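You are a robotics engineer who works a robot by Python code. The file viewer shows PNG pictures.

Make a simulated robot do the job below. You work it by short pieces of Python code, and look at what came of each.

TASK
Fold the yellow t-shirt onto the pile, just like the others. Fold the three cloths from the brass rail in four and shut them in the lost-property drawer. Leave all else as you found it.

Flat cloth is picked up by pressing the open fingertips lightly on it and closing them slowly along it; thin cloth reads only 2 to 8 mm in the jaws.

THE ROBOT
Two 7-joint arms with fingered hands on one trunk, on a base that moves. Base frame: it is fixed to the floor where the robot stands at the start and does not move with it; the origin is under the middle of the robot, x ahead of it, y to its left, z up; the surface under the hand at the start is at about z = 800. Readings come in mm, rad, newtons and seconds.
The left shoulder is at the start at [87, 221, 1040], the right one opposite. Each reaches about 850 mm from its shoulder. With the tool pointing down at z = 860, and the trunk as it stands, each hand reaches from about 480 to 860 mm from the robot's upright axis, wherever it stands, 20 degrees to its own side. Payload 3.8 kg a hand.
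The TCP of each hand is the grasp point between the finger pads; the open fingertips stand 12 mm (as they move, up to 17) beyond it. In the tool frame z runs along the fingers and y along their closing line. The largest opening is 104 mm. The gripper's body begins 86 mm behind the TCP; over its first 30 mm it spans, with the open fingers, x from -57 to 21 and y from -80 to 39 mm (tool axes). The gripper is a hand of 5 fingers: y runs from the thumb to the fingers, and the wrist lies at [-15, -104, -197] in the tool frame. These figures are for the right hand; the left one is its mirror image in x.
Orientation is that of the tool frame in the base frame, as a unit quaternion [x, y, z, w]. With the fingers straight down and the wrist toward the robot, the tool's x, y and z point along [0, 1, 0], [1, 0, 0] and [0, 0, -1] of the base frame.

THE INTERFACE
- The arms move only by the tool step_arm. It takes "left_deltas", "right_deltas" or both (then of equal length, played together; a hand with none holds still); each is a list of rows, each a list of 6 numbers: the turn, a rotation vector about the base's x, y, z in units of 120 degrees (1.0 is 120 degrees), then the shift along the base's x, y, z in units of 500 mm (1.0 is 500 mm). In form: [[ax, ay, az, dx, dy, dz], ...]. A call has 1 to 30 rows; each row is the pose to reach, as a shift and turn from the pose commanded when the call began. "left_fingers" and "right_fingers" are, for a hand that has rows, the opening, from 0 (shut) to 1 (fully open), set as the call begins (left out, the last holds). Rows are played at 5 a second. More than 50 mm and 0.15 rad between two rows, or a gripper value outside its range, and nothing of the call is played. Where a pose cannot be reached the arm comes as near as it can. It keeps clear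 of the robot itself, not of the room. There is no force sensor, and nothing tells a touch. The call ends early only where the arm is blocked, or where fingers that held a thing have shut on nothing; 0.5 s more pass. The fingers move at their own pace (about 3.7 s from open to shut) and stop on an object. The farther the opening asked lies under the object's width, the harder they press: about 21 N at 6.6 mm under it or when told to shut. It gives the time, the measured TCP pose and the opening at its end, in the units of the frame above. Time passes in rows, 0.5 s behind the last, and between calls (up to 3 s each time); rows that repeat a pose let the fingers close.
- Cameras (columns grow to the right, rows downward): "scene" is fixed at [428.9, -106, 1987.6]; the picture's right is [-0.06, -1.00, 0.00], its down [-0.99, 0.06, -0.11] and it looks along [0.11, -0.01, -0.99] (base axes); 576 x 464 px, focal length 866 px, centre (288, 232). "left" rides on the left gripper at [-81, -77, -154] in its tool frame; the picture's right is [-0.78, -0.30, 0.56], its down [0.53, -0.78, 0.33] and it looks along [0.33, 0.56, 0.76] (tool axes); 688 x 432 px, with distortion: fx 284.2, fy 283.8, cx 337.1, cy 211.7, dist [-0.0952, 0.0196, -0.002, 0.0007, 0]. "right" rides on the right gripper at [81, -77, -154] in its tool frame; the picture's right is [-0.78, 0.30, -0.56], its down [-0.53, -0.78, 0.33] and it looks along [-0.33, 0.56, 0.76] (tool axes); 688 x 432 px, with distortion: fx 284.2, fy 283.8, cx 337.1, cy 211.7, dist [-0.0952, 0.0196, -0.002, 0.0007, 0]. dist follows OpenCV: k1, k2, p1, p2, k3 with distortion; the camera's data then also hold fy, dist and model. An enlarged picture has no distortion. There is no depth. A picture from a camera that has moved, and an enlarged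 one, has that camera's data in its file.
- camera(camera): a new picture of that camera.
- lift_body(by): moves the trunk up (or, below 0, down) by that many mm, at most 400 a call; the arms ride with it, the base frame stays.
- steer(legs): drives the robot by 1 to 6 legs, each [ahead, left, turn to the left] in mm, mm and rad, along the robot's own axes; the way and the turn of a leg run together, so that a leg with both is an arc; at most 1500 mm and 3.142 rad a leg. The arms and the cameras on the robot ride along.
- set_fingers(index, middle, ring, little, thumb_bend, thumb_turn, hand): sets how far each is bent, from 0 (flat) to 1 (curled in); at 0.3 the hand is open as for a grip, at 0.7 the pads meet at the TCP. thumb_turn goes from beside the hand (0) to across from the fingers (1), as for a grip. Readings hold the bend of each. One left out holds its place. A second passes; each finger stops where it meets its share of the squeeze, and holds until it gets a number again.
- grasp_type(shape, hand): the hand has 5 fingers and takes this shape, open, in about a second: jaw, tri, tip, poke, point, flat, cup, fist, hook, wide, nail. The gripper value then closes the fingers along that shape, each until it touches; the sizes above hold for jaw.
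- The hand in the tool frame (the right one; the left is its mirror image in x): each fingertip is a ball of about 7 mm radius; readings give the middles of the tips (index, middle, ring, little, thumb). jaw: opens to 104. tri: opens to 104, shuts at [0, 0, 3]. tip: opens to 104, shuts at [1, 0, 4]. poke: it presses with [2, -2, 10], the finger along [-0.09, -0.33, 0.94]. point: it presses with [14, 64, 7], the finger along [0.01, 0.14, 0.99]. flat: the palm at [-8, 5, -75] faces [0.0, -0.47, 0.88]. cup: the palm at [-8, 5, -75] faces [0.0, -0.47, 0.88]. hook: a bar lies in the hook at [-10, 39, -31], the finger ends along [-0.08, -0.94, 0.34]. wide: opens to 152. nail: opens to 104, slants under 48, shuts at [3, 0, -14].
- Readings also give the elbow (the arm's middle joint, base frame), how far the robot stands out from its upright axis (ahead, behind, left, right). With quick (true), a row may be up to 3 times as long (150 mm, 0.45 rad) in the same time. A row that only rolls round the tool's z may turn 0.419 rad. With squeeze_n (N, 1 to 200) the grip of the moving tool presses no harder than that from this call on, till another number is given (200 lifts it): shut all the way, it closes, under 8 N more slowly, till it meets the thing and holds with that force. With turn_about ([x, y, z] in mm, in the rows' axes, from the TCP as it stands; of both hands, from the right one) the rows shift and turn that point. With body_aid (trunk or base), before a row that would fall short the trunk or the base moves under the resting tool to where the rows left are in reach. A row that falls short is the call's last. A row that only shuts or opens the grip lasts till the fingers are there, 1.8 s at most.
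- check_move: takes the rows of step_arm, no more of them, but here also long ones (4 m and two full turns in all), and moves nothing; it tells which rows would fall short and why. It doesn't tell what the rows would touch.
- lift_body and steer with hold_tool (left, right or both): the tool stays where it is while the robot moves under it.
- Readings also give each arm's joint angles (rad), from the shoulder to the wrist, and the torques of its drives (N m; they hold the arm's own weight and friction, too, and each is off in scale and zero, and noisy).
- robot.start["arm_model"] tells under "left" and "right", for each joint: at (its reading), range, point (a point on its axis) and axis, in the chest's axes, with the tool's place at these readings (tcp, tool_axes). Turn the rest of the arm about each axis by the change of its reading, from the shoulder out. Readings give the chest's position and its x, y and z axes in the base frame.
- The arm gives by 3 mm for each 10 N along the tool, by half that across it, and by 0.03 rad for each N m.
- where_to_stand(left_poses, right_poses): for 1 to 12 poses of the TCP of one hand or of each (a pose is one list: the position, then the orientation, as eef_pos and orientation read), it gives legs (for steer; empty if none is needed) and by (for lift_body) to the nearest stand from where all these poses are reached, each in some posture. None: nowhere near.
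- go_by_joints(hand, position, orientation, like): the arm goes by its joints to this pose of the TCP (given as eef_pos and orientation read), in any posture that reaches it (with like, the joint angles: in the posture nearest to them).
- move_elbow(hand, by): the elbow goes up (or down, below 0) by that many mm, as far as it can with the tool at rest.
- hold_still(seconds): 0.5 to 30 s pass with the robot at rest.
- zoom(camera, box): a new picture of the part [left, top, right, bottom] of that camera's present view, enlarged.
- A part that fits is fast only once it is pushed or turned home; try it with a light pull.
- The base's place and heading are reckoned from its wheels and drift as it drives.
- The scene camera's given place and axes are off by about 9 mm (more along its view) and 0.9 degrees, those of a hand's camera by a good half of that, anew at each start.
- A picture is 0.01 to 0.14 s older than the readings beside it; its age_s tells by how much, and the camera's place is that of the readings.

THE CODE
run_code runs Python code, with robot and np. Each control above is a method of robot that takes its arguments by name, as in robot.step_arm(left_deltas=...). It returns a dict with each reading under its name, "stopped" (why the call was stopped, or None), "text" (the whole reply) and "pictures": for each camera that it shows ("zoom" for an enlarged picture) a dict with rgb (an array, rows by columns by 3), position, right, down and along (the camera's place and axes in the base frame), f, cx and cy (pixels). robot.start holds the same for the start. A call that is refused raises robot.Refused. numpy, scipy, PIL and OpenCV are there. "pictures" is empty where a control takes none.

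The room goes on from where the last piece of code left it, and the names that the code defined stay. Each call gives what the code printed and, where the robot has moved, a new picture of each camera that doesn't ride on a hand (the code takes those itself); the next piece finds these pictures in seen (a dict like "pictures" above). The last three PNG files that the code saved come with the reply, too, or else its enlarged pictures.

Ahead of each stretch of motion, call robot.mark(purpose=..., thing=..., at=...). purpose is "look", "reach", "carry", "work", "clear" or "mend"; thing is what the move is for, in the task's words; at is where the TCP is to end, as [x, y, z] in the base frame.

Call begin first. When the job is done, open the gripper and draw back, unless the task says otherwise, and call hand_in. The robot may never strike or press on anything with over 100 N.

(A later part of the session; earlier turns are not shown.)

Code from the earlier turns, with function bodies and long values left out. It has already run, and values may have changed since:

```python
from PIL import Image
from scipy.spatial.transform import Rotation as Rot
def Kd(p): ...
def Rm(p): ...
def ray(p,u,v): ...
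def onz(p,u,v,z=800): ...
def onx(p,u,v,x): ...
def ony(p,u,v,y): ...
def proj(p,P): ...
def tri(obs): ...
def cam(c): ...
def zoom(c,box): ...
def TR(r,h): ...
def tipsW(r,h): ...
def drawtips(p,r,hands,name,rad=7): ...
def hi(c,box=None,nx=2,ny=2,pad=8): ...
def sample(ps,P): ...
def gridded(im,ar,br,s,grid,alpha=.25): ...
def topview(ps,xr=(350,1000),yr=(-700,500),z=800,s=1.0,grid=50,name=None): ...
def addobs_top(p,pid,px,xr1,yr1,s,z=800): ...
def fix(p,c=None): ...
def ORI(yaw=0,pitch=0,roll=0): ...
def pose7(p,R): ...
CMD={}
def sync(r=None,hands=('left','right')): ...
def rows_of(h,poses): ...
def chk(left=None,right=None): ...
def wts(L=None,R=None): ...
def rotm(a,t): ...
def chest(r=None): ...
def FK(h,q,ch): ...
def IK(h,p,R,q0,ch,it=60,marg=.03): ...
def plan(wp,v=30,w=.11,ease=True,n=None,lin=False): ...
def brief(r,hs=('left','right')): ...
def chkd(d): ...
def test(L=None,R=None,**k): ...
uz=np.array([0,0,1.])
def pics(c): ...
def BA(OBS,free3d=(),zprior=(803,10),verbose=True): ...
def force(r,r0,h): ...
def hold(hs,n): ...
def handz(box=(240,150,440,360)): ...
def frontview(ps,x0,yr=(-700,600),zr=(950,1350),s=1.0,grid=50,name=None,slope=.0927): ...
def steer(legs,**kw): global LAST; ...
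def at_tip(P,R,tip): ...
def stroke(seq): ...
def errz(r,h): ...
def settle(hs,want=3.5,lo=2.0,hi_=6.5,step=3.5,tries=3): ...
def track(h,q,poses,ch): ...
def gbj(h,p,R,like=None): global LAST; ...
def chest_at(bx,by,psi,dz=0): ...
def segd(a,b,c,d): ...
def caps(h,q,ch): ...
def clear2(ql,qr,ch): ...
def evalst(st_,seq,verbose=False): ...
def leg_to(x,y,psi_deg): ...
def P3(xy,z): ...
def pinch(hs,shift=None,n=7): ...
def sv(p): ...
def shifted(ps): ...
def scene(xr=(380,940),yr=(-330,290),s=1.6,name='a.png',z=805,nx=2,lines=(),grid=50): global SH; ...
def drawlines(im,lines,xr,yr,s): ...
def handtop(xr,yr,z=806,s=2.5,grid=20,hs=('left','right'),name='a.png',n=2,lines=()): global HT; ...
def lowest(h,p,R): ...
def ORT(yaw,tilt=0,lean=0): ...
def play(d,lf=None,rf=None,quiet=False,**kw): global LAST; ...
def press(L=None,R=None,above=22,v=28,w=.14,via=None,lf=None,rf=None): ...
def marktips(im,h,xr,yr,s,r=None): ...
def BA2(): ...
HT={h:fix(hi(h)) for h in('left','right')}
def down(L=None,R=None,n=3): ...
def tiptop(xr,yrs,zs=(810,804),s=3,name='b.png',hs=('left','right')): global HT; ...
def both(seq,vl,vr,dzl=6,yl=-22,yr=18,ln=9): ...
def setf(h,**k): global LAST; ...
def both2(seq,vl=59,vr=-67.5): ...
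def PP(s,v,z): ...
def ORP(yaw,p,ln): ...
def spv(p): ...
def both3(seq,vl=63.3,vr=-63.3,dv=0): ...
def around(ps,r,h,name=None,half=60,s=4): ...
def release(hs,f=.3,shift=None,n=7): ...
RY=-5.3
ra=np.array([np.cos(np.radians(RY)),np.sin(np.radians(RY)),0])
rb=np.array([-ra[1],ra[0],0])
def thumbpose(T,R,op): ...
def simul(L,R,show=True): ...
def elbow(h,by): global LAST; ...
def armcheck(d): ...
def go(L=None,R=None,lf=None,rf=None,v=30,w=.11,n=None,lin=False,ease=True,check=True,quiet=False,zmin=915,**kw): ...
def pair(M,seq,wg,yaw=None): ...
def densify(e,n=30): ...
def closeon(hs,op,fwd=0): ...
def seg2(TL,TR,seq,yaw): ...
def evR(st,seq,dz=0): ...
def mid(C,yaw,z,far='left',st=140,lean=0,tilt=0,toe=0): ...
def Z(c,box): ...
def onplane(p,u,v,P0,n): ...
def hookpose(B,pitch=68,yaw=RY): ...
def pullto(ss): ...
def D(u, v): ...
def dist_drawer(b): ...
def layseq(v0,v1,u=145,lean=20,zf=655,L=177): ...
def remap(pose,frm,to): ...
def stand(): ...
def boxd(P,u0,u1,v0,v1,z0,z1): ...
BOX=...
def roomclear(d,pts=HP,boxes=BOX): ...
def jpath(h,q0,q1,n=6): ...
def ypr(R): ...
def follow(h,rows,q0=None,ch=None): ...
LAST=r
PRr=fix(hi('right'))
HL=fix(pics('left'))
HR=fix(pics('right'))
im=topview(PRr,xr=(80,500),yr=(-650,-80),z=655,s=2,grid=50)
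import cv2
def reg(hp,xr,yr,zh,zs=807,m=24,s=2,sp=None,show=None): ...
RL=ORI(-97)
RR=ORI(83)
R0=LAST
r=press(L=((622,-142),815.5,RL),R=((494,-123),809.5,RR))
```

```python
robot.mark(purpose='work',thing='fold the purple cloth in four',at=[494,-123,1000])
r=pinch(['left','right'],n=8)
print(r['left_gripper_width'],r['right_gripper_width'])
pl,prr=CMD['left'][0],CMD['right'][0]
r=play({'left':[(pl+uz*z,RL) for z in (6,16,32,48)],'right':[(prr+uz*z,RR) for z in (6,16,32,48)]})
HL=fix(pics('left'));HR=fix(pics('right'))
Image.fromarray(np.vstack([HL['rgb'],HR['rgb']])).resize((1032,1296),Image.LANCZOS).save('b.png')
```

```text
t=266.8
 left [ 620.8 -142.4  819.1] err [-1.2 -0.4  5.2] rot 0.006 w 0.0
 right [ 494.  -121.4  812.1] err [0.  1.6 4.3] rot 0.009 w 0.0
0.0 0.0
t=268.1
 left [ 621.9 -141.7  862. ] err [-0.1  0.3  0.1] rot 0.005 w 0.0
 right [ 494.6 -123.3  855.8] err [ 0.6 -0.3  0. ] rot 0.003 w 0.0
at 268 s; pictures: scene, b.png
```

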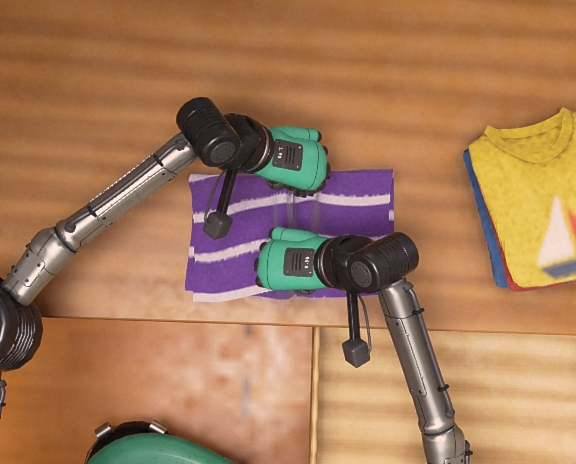

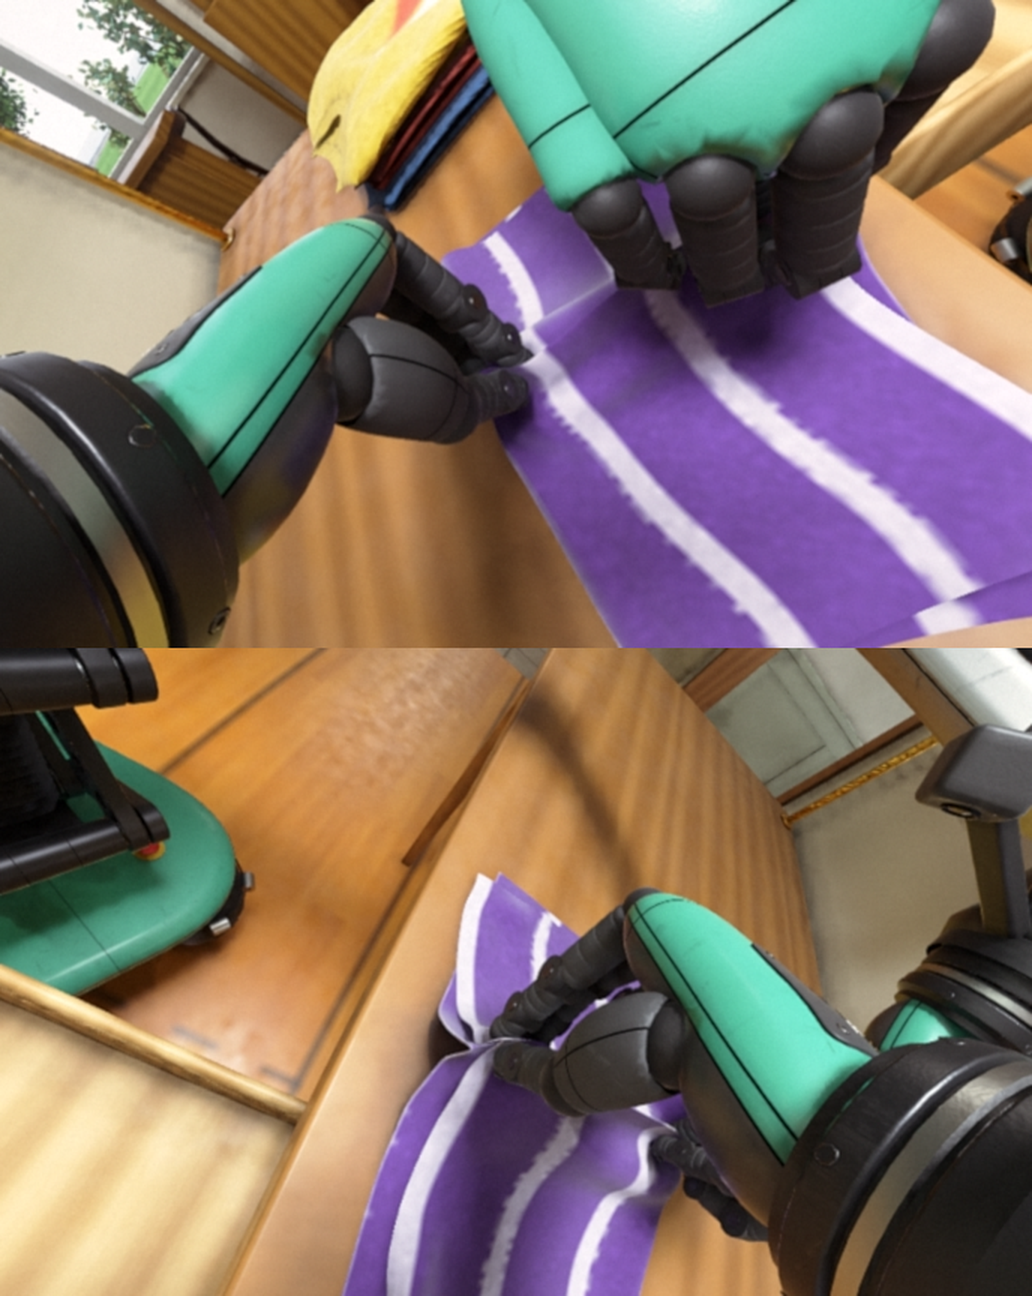

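```python
SL=(-175,20,-30)
print(evalst(SL,layseq(190,15,zf=665)))
r=go(L=[(P3(pl[:2],1003),RL)],R=[(P3(prr[:2],997),RR)],v=26)
robot.mark(purpose='carry',thing='purple cloth into the drawer',at=[215,-350,690])
steer([leg_to(*SL)])
HL=fix(pics('left'));HR=fix(pics('right'))
Image.fromarray(np.vstack([HL['rgb'],HR['rgb']])).resize((1032,1296),Image.LANCZOS).save('b.png')
```

```text
[(0, 0, 37, 141), (0, 0, 37, 182), (0, 0, 37, 206), (8, 0, 38, 122)]
t=269.9
 left [ 621.6 -141.9 1003.7] err [-0.4  0.1  0.7] rot 0.004 w 0.0
 right [ 494.6 -122.8  997. ] err [0.6 0.2 0. ] rot 0.003 w 0.0
steer None [-176.0, 17.5, -0.52] [474.1, -227.3, 1002.8] [347.3, -205.4, 996.2] [750.0, 350.0, 370.0, 350.0]
at 272 s; pictures: scene, b.png
```

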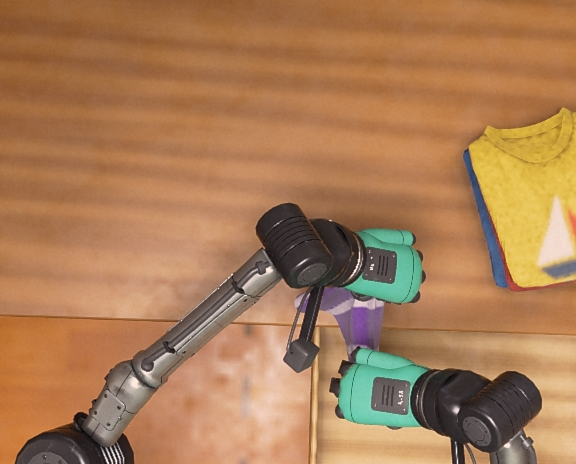

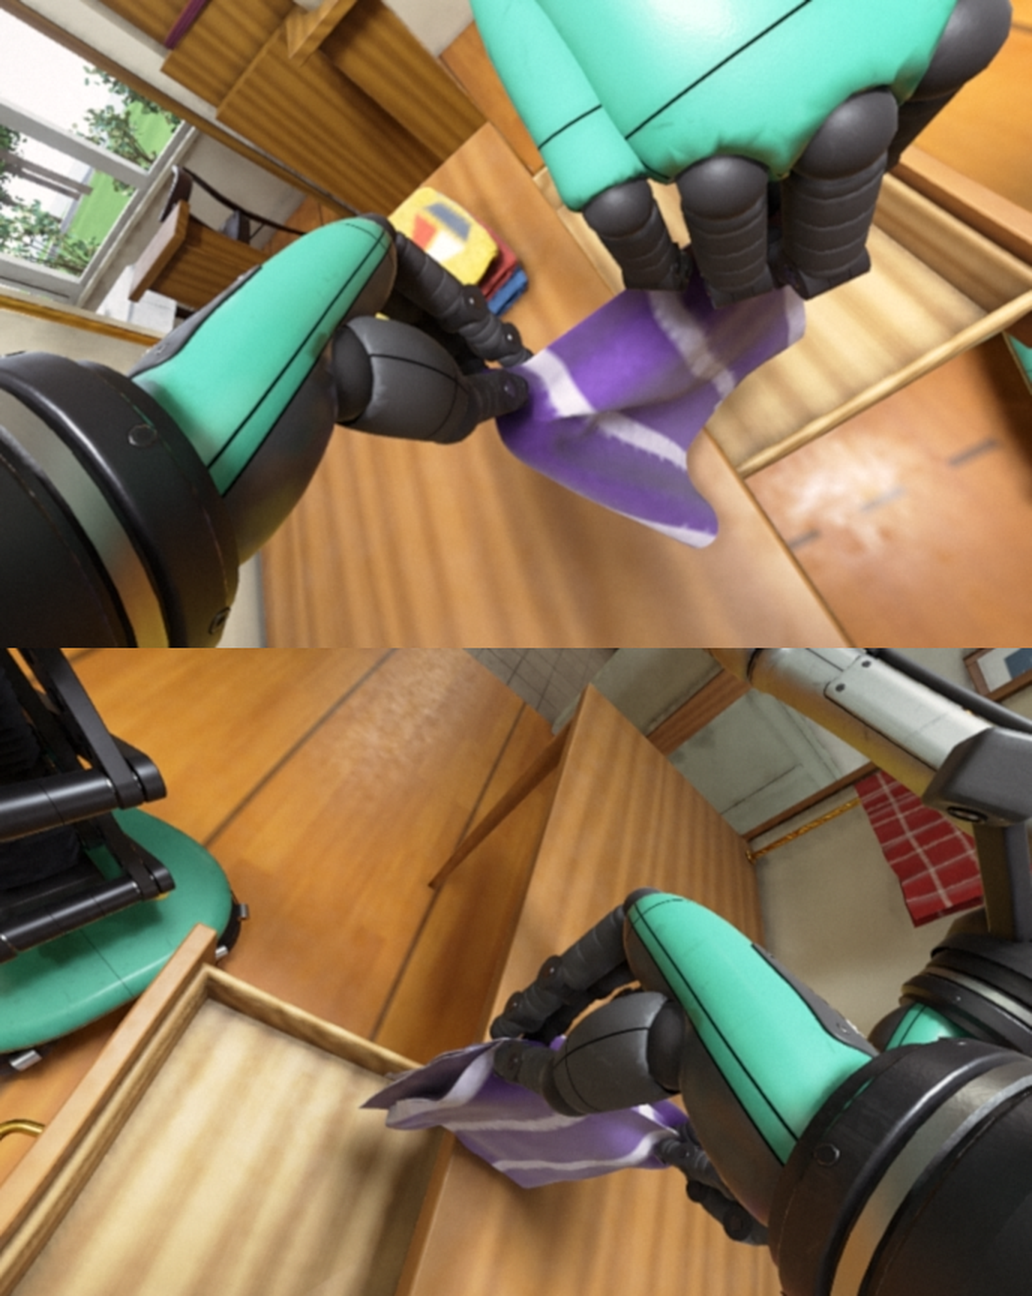

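```python
ZL=Z('left',(300,150,560,390));ZR=Z('right',(220,220,480,380));ZS=Z('scene',(280,270,420,400))
for z,n in ((ZL,'a.png'),(ZR,'b.png'),(ZS,'c.png')): Image.fromarray(z['rgb']).resize((z['rgb'].shape[1]*3//2,z['rgb'].shape[0]*3//2),Image.LANCZOS).save(n)
print(ZL['position'],ZR['position'])
```

```text
[ 407.25162312 -137.74468793 1154.36601361] [ 248.06103394 -273.24596871 1152.66653952]
at 275 s; pictures: a.png, b.png, c.png
```

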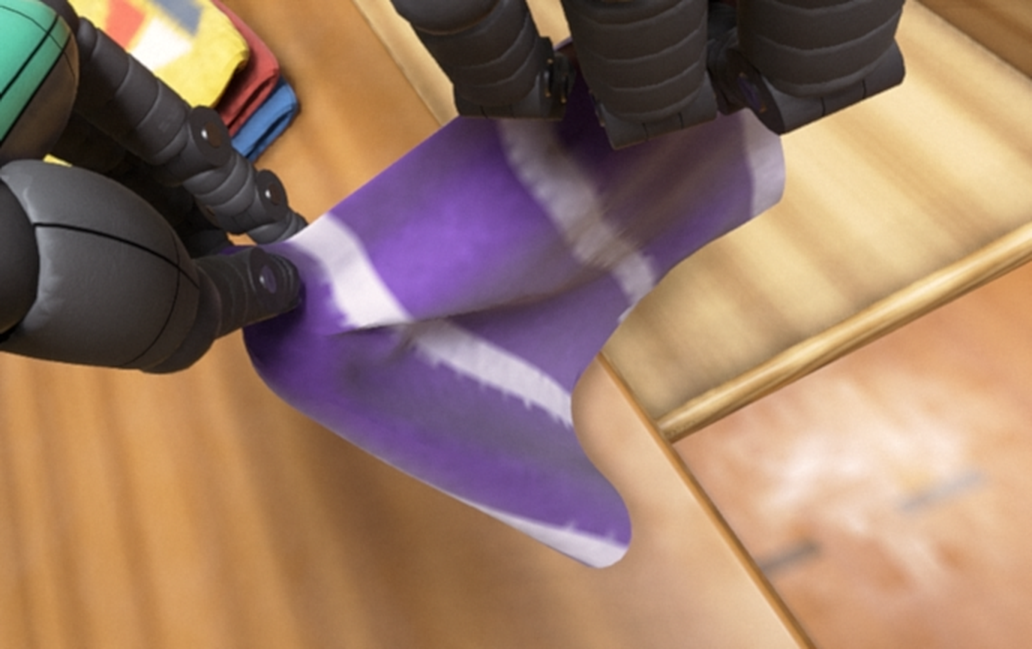

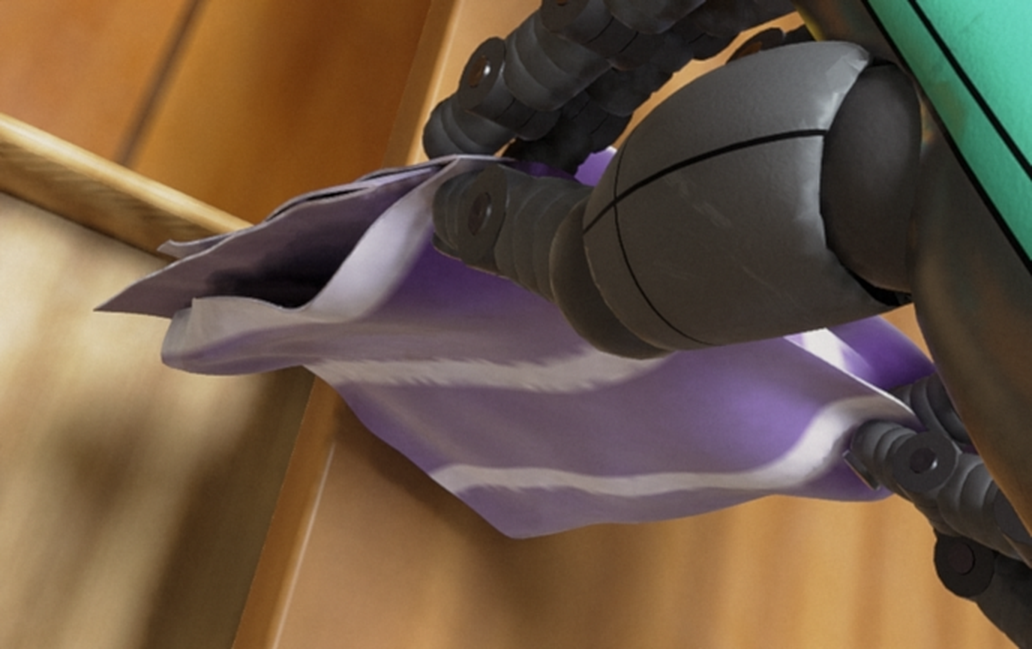

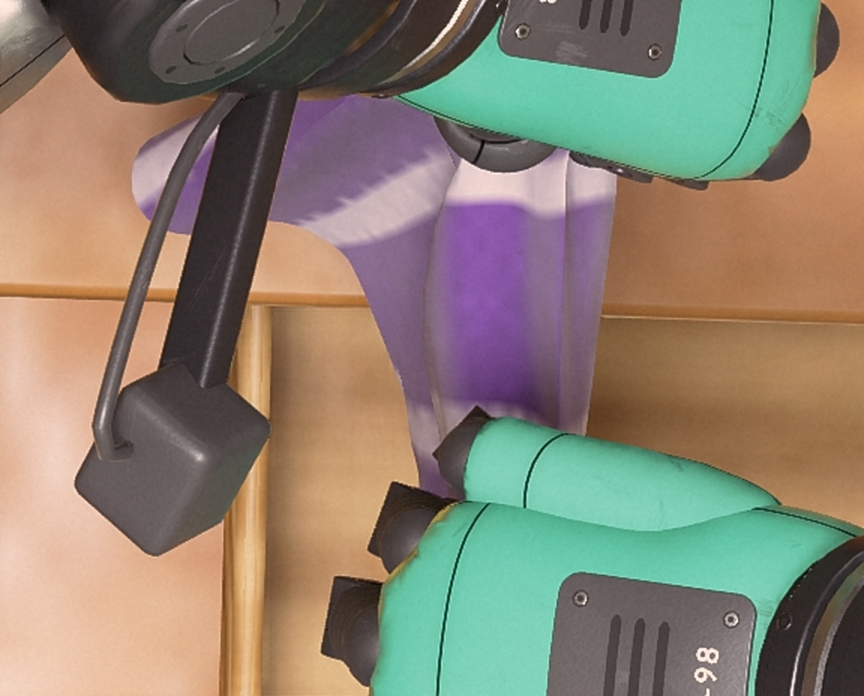

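```python
ZA=Z('right',(90,170,230,290));ZB=Z('left',(560,90,688,260))
for z,n in ((ZA,'a.png'),(ZB,'b.png')): Image.fromarray(z['rgb']).resize((z['rgb'].shape[1]*3//2,z['rgb'].shape[0]*3//2),Image.LANCZOS).save(n)
handtop(xr=(100,500),yr=[(-480,-100),(-480,-100)],z=757,s=1.7,grid=20,name='c.png')
```

```text
at 275 s; pictures: a.png, b.png, c.png
```

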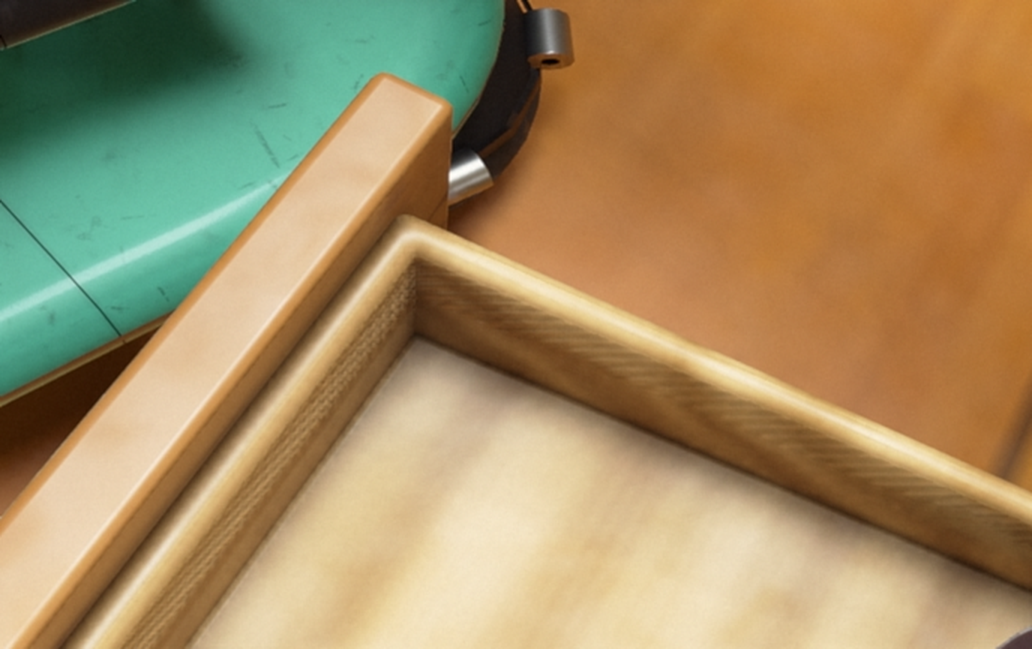

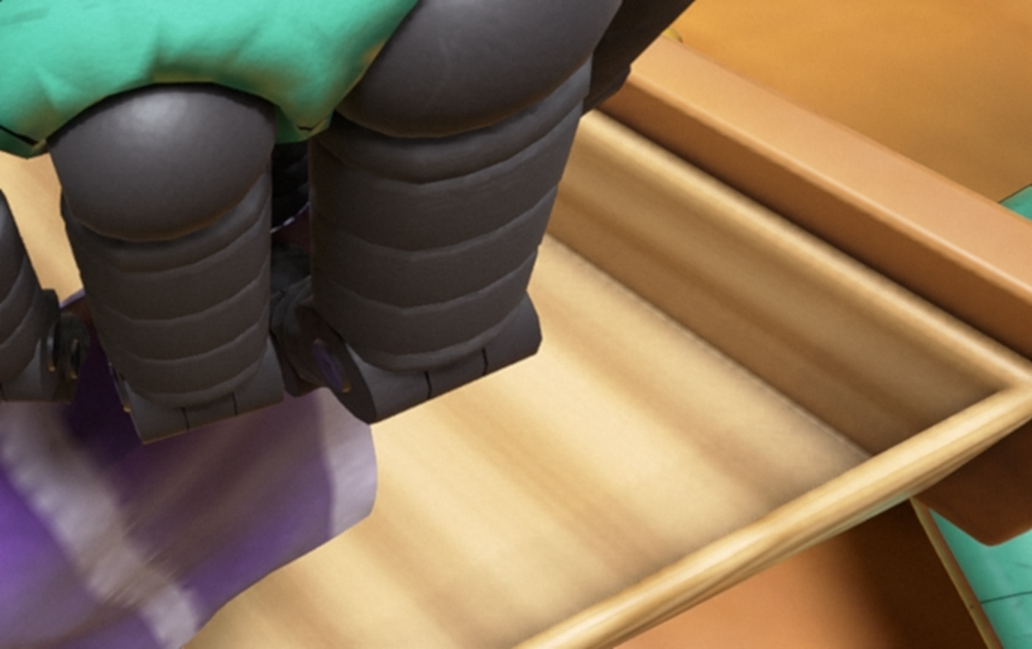

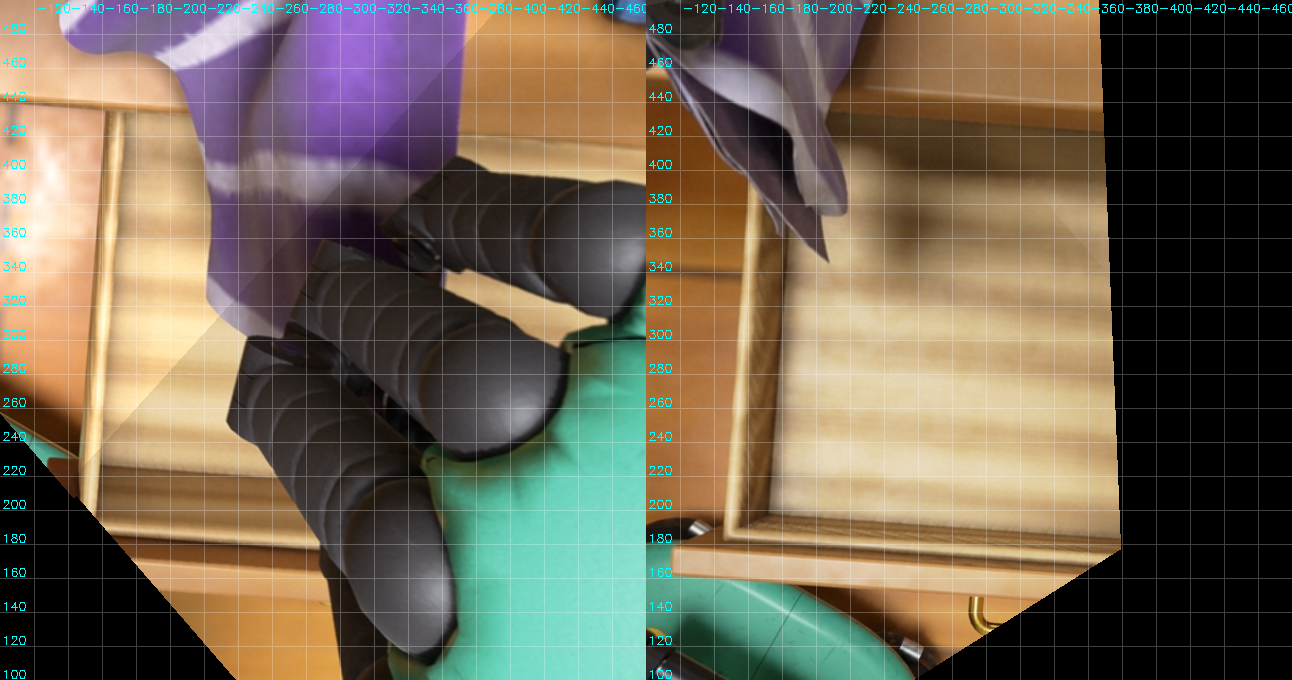

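```python
def lineint(pa,ua,pb,ub,off=0):
    """a line along rb seen at pixel ua of pa and ub of pb -> (along ra, z)"""
    A=[];b=[]
    for p,u,o in ((pa,ua,0),(pb,ub,off)):
        r=ray(p,*u);c=np.array(p['position']);r2=np.array([r@ra,r[2]]);c2=np.array([c@ra-o,c[2]]);n=np.array([-r2[1],r2[0]]);A.append(n);b.append(n@c2)
    return np.linalg.solve(A,b)
k=1.5
for off in (0,4):
    print(off,'floor',lineint(ZA,(416/k,336/k),ZB,(870/k,455/k),off),'wall top',lineint(ZA,(415/k,255/k),ZB,(990/k,390/k),off),'panel top inner',lineint(ZA,(448/k,106/k),ZB,(1020/k,293/k),off))
for z in (745,750,757):
    T=onz(ZA,415/k,257/k,z);r_=ray(ZA,416/k,336/k);c=ZA['position'];t=np.linalg.norm(T[:2]-c[:2])/np.linalg.norm(r_[:2]);print(z,T.round(),(c+t*r_).round())
print(onz(ZA,448/k,106/k,769),onz(ZA,380/k,75/k,769),D(0,0)@ra[:2])
```

```text
0 floor [200.15887504 667.0297803 ] wall top [198.96046117 734.31977223] panel top inner [189.06783284 760.71009532]
4 floor [202.144138   680.40514689] wall top [200.98049267 745.85190218] panel top inner [191.36217979 771.5223646 ]
745 [ 188. -151.  745.] [ 188. -151.  675.]
750 [ 189. -152.  750.] [ 189. -152.  681.]
757 [ 190. -154.  757.] [ 190. -154.  689.]
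[ 180.41150802 -121.10720339  769.        ] [ 165.53147898 -120.36055774  769.        ] 454.3716861057333
at 275 s; pictures: none, as the robot has not moved
```

```python
def ST(s,t,z): return ra*s+rb*t+uz*z
def laypose(sR,t,z,lean,gap=128,dy=-3,yaw=RY):
    Rz=Rot.from_euler('z',yaw,degrees=True)
    return (ST(sR+gap,t+dy,z+3),Rz*ORT(-90,0,lean)),(ST(sR,t,z-3),Rz*ORT(90,0,lean))
print('gap',np.linalg.norm((CMD['left'][0]-CMD['right'][0])[:2]),[(round(CMD[h][0]@ra),round(CMD[h][0]@rb)) for h in ('left','right')])
def layway(t0,zf=678,Lh=168,lean=20,sR=248,over=10,zend=22):
    return [(sR,t0,zf+Lh+22,0),(sR,t0-8,zf+Lh-12,2),(sR,t0-Lh*.45-over/2,zf+Lh*.62,lean*.55),(sR,t0-Lh*.85-over,zf+zend+28,lean),(sR,t0-Lh-over+6,zf+zend,lean)]
for t0,lean in ((-215,20),(-205,12),(-200,5)):
    W=[laypose(*a) for a in [(270,-200,985,0)]+layway(t0,lean=lean)]
    test(L=[w[0] for w in W],R=[w[1] for w in W])
    for st in [stand(),(-150,-20,-32),(-150,0,-36),(-140,20,-38)]: print('   ',st,evalst(st,W)[-2:],round(dist_drawer(st[:2])))
```

```text
gap 128.67730957709676 [(493, -183), (365, -172)]
18 rows: left hand would fall short: row 16, 17, 18 (row 16: the arm is stretched; short by 25.0 mm and 0.035 rad; no clear posture reaches the last pose from here; it does with the base 71.0 mm ahead and -71.0 to the left; it does with the tool turned by [-0.401, -0.314, -0.122] rad about the base axes; with body_aid the robot looks for a place from which the rows are in reach)
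    (-176.0, 17.5, -29.79380534680281) [(30, 0, 30, 111), (49, 0, 25, 112)] 357
    (-150, -20, -32) [(0, 0, 32, 147), (0, 0, 32, 128)] 320
    (-150, 0, -36) [(0, 0, 32, 153), (0, 0, 32, 132)] 326
    (-140, 20, -38) [(0, 0, 32, 150), (1, 0, 32, 121)] 325
18 rows: left hand would fall short: row 17, 18 (row 17: the arm is stretched; short by 12.0 mm and 0.0 rad; the last pose is in reach with the trunk moved by -50.0 mm; with body_aid the robot looks for a place from which the rows are in reach)
    (-176.0, 17.5, -29.79380534680281) [(0, 0, 32, 116), (20, 0, 34, 120)] 357
    (-150, -20, -32) [(0, 0, 32, 171), (0, 0, 31, 157)] 320
    (-150, 0, -36) [(0, 0, 32, 178), (0, 0, 31, 163)] 326
    (-140, 20, -38) [(0, 0, 32, 176), (0, 0, 31, 161)] 325
18 rows: every row is in reach
    (-176.0, 17.5, -29.79380534680281) [(0, 0, 31, 150), (0, 0, 31, 128)] 357
    (-150, -20, -32) [(0, 0, 31, 187), (0, 0, 31, 173)] 320
    (-150, 0, -36) [(0, 0, 31, 193), (0, 0, 31, 180)] 326
    (-140, 20, -38) [(0, 0, 31, 192), (0, 0, 31, 178)] 325
at 275 s; pictures: scene
```

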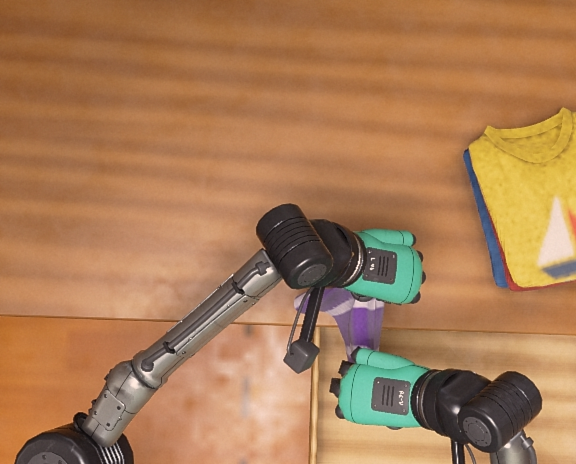

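```python
SL=(-150,-20,-33)
robot.mark(purpose='carry',thing='purple cloth into the drawer',at=[212,-410,700])
steer([leg_to(*SL)])
W=[laypose(275,-222,985,0),laypose(248,-215,925,0)]
r=go(L=[w[0] for w in W],R=[w[1] for w in W],v=24,zmin=880)
HL=fix(pics('left'));HR=fix(pics('right'))
Image.fromarray(np.vstack([HL['rgb'],HR['rgb']])).resize((1032,1296),Image.LANCZOS).save('b.png')
def drawerlines(s0=201,s1=445,t0=-133,t1=-559):
    return [(ST(a,b,0)[:2],ST(c,d,0)[:2]) for a,b,c,d in ((s0,t0,s0,t1),(s1,t0,s1,t1),(s0,t0,s1,t0),(s0,t1,s1,t1))]
```

```text
steer None [-150.3, -21.6, -0.571] [484.3, -300.1, 1002.3] [359.5, -271.1, 995.4] [750.0, 330.0, 370.0, 320.0]
t=278.5
 left [ 353.7 -250.7  928.8] err [-0.6  1.1  0.8] rot 0.004 w 0.0
 right [ 225.9 -236.5  922.5] err [-1.2  0.5  0.5] rot 0.007 w 0.0
at 278 s; pictures: scene, b.png
```

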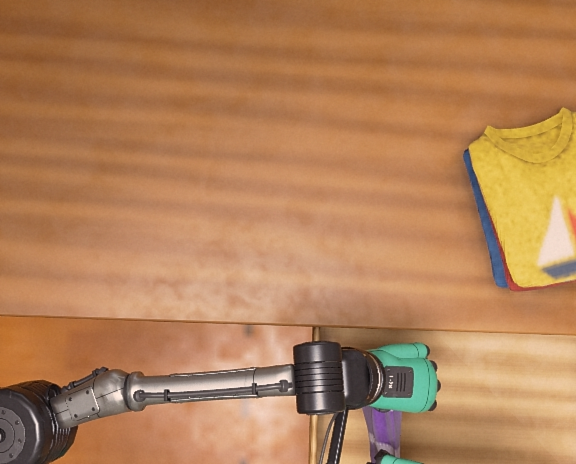

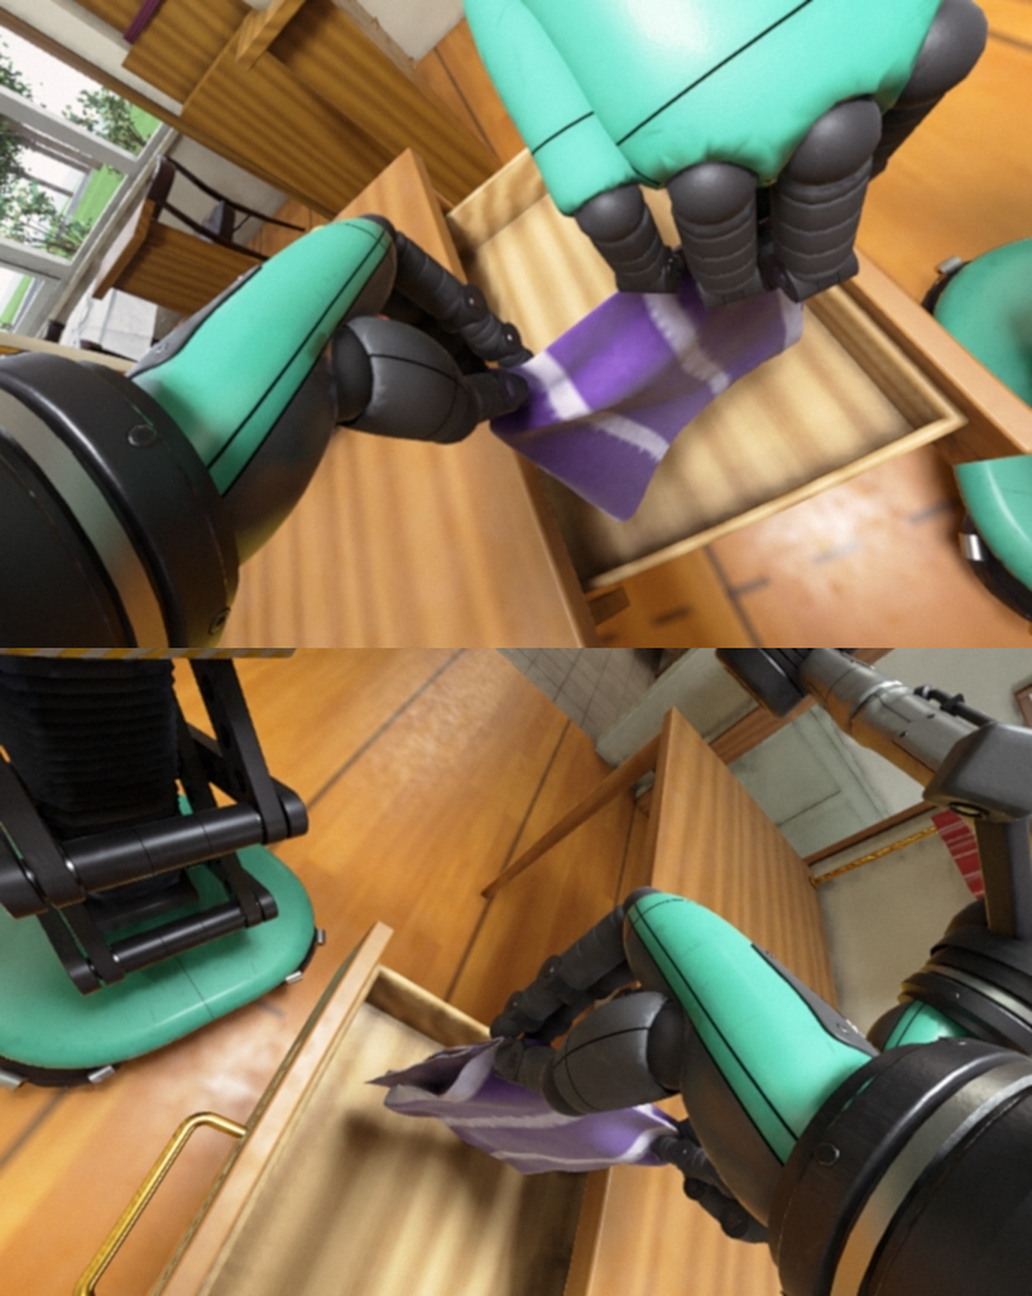

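```python
from scipy.optimize import least_squares
bx,by,bh=LAST['robot x, y, heading'];fw=np.array([np.cos(bh),np.sin(bh),0]);lf_=np.array([-fw[1],fw[0],0])
def sym(uL,uR):
    f=lambda x:np.r_[proj(HR,np.array([bx,by,x[2]])+fw*x[0]+lf_*x[1])-uL,proj(HR,np.array([bx,by,x[2]])+fw*x[0]-lf_*x[1])-uR]
    s=least_squares(f,[150,100,600]);return s.x.round(),s.fun.round(1)
print('upper bar',sym(np.array([268,820-648])/1.5,np.array([50,890-648])/1.5),'lower bar',sym(np.array([252,912-648])/1.5,np.array([97,965-648])/1.5))
for nm,p,u,v,z in [('R inner top',HR,381,974-648,744),('R floor',HR,366,1000-648,677),('L inner top',HL,948,420,747),('L table edge',HL,585,600,803),('L table edge2',HL,440,215,803),('R table edge',HR,607,1180-648,797),('L right wall',HL,452,217,747)]:
    X=onz(p,u/1.5,v/1.5,z);print(nm,round(X@ra),round(X@rb))
for nm,p,u,v in [('R near corner',HR,366,1083-648),('R far corner',HR,528,1174-648),('L far corner',HL,626,520)]:
    X=onz(p,u/1.5,v/1.5,757);print(nm,round(X@ra),round(X@rb))
```

```text
upper bar (array([162.,  90., 681.]), array([ 1. ,  4. , -0.8, -3. ])) lower bar (array([159.,  91., 483.]), array([-0.8, -2. ,  0.6,  1.7]))
R inner top 201 -133
R floor 209 -133
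L inner top 204 -137
L table edge 436 -124
L table edge2 445 -499
R table edge 444 -215
L right wall 460 -553
R near corner 229 -222
R far corner 391 -229
L far corner 406 -161
at 278 s; pictures: none, as the robot has not moved
```

```python
W=[laypose(*a) for a in layway(-215,sR=242,zend=25)]
dd=plan({'left':[w[0] for w in W],'right':[w[1] for w in W]},v=20)
BOX['front']=(244,275,-240,240,645,770);BOX['lwall']=(0,260,211,223,645,746);BOX['rwall']=(0,260,-223,-211,645,746)
print(len(dd['left']),chkd(dd));simul([w[0] for w in W],[w[1] for w in W])
print(roomclear(dd))
robot.mark(purpose='carry',thing='purple cloth into the drawer',at=[float(v) for v in W[-1][1][0].round()])
r=go(L=[w[0] for w in W],R=[w[1] for w in W],v=20,zmin=850)
def both(name='b.png'):
    global HL,HR
    HL=fix(pics('left'));HR=fix(pics('right'))
    Image.fromarray(np.vstack([HL['rgb'],HR['rgb']])).resize((1032,1296),Image.LANCZOS).save(name)
both()
```

```text
17 every row is in reach
ik [0. 0.] clear [ 30. 139.] min z elbow/wrist [982. 927. 898. 850.] elbows [243. -87. 982.] [-111. -494.  898.]
{'left': {'front': (105, 16, 11), 'lwall': (95, 5, 4), 'rwall': (89, 16, 6), 'table': (25, 16, 8), 'pile': (83, 16, 12)}, 'right': {'front': (4, 15, 9), 'lwall': (88, 5, 5), 'rwall': (49, 16, 12), 'table': (148, 16, 12), 'pile': (202, 14, 12)}}
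t=283.3
 left [ 331.1 -421.2  706.3] err [-1.3  1.3  0.3] rot 0.002 w 0.0
 right [ 204.4 -407.2  700.4] err [-0.8  0.5  0.4] rot 0.005 w 0.0
at 283 s; pictures: scene, b.png
```

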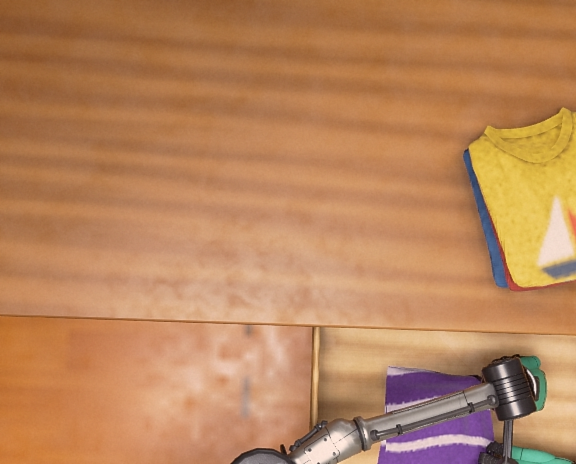

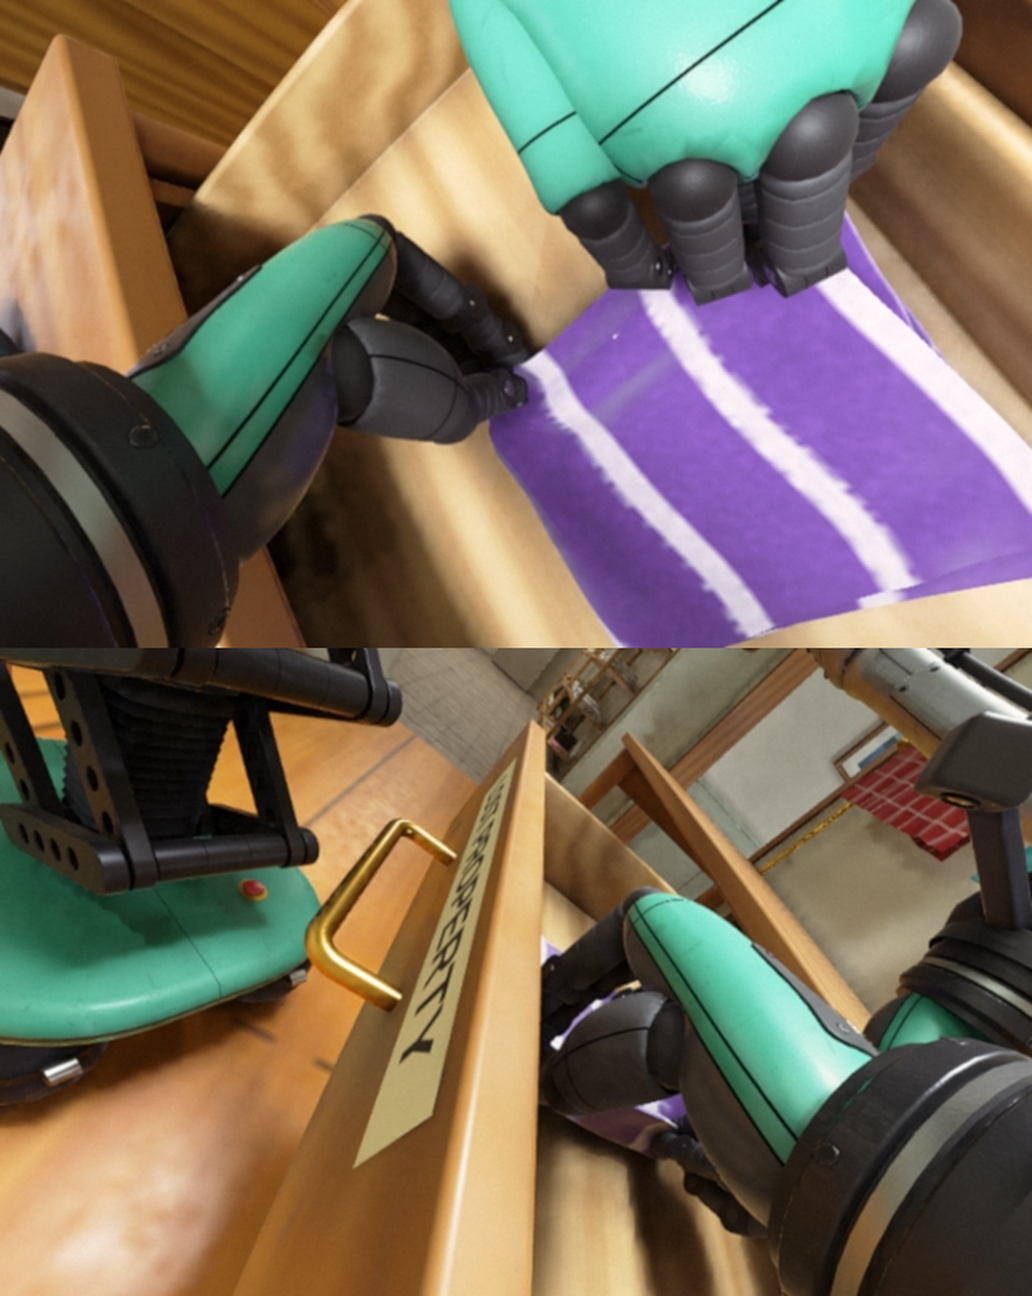

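```python
scene(xr=(220,460),yr=(-520,-150),s=3,z=685,grid=20,nx=3)
handtop(xr=(140,420),yr=[(-500,-200)],z=688,s=3,grid=20,hs=('left',),name='b.png')
```

```text
at 283 s; pictures: a.png, b.png
```

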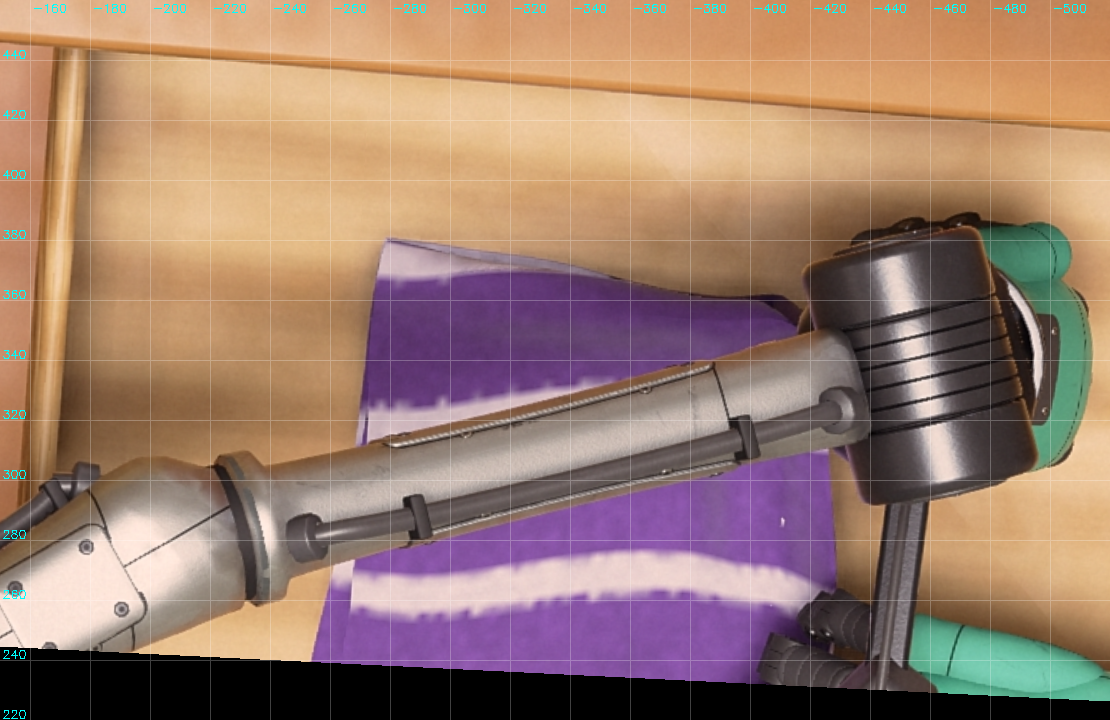

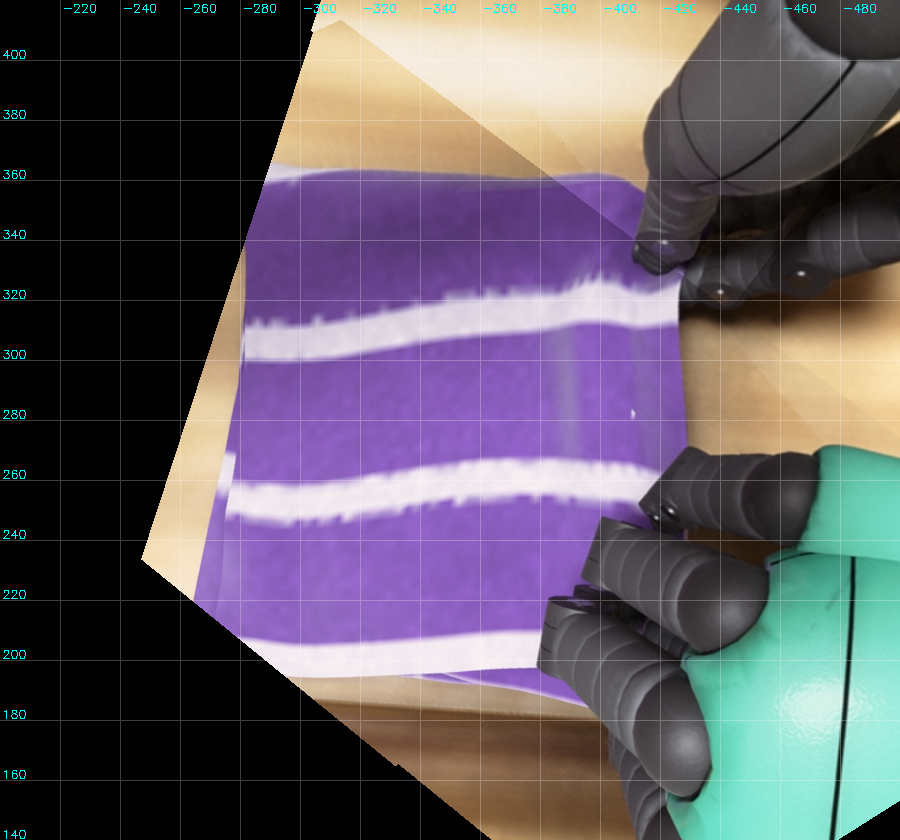

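```python
t1=CMD['right'][0]@rb;print(t1)
W=[laypose(243,t1-13,689,16)]
r=go(L=[w[0] for w in W],R=[w[1] for w in W],n=3,zmin=850)
robot.mark(purpose='clear',thing='purple cloth',at=[200,-450,760])
r=release(['left','right'],.3,{'left':13,'right':-13})
both()
```

```text
-387.0
t=284.5
 left [ 331.5 -434.3  693. ] err [-0.7  1.2  1. ] rot 0.004 w 0.0
 right [ 204.9 -420.5  687.1] err [-0.1  0.2  1.1] rot 0.004 w 0.0
t=286.4
 left [ 330.1 -446.2  691. ] err [-0.9  1.8  2.6] rot 0.004 w 31.8
 right [ 203.8 -430.9  686.9] err [-0.1  2.3  4.5] rot 0.009 w 31.8
at 286 s; pictures: scene, b.png
```

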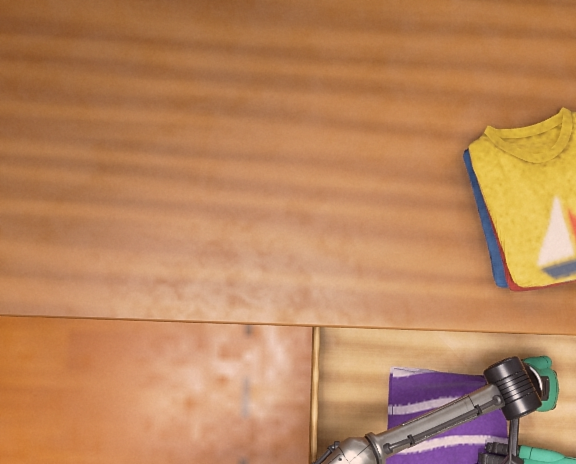

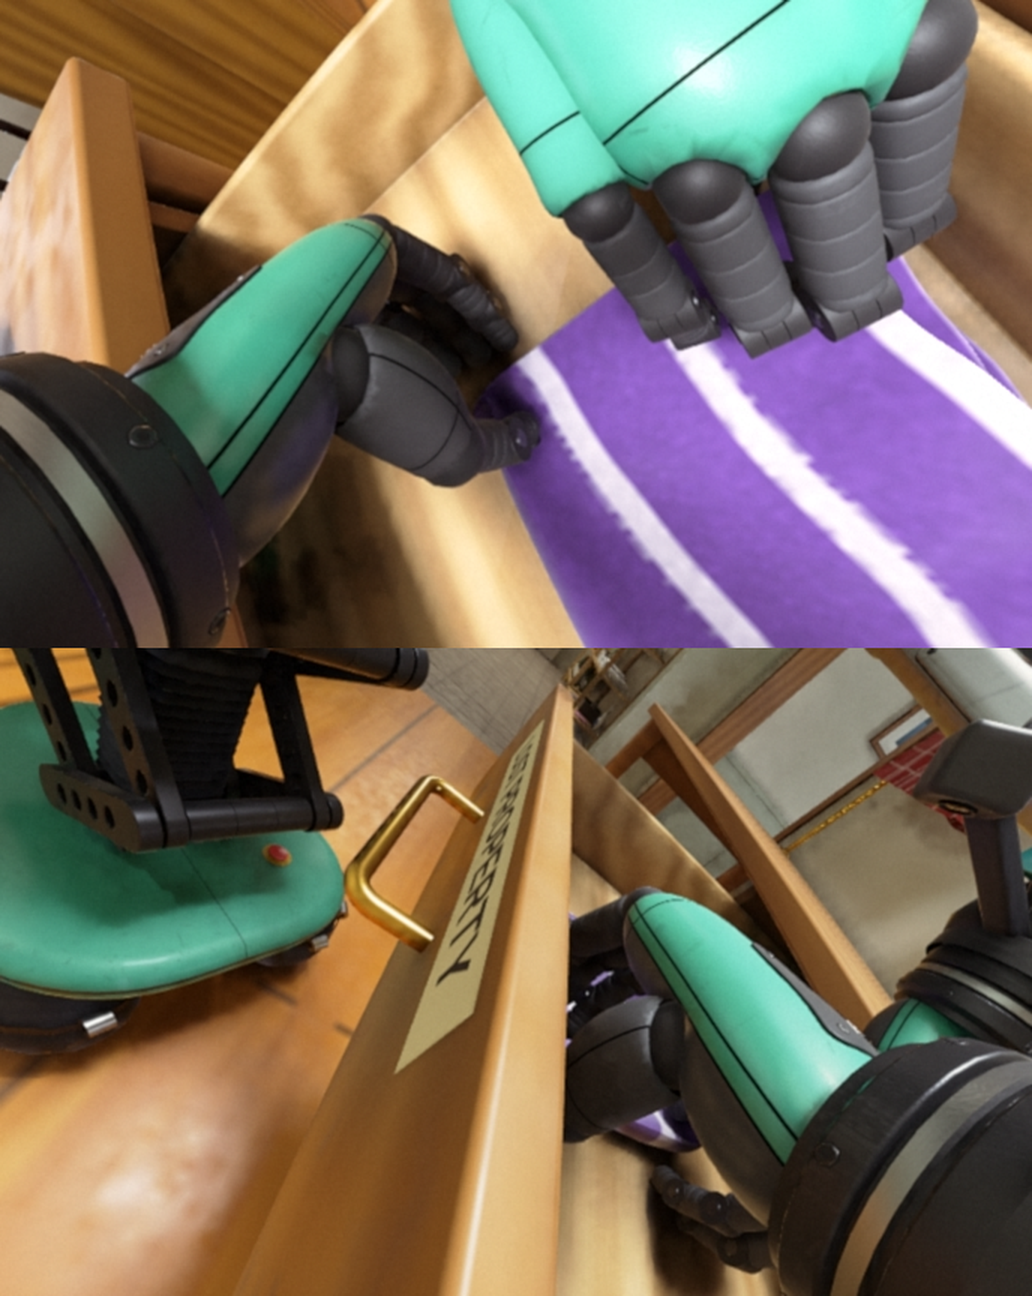

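```python
t2=CMD['right'][0]@rb
W=[laypose(243,t2-7,698,15),laypose(243,t2-8,745,8)]
r=go(L=[w[0] for w in W],R=[w[1] for w in W],n=5,zmin=850)
both()
```

```text
t=288.0
 left [ 329.7 -455.4  749. ] err [-0.6  0.6  1. ] rot 0.002 w 32.9
 right [ 202.4 -441.   742.7] err [-0.7  0.1  0.7] rot 0.004 w 32.7
at 288 s; pictures: scene, b.png
```

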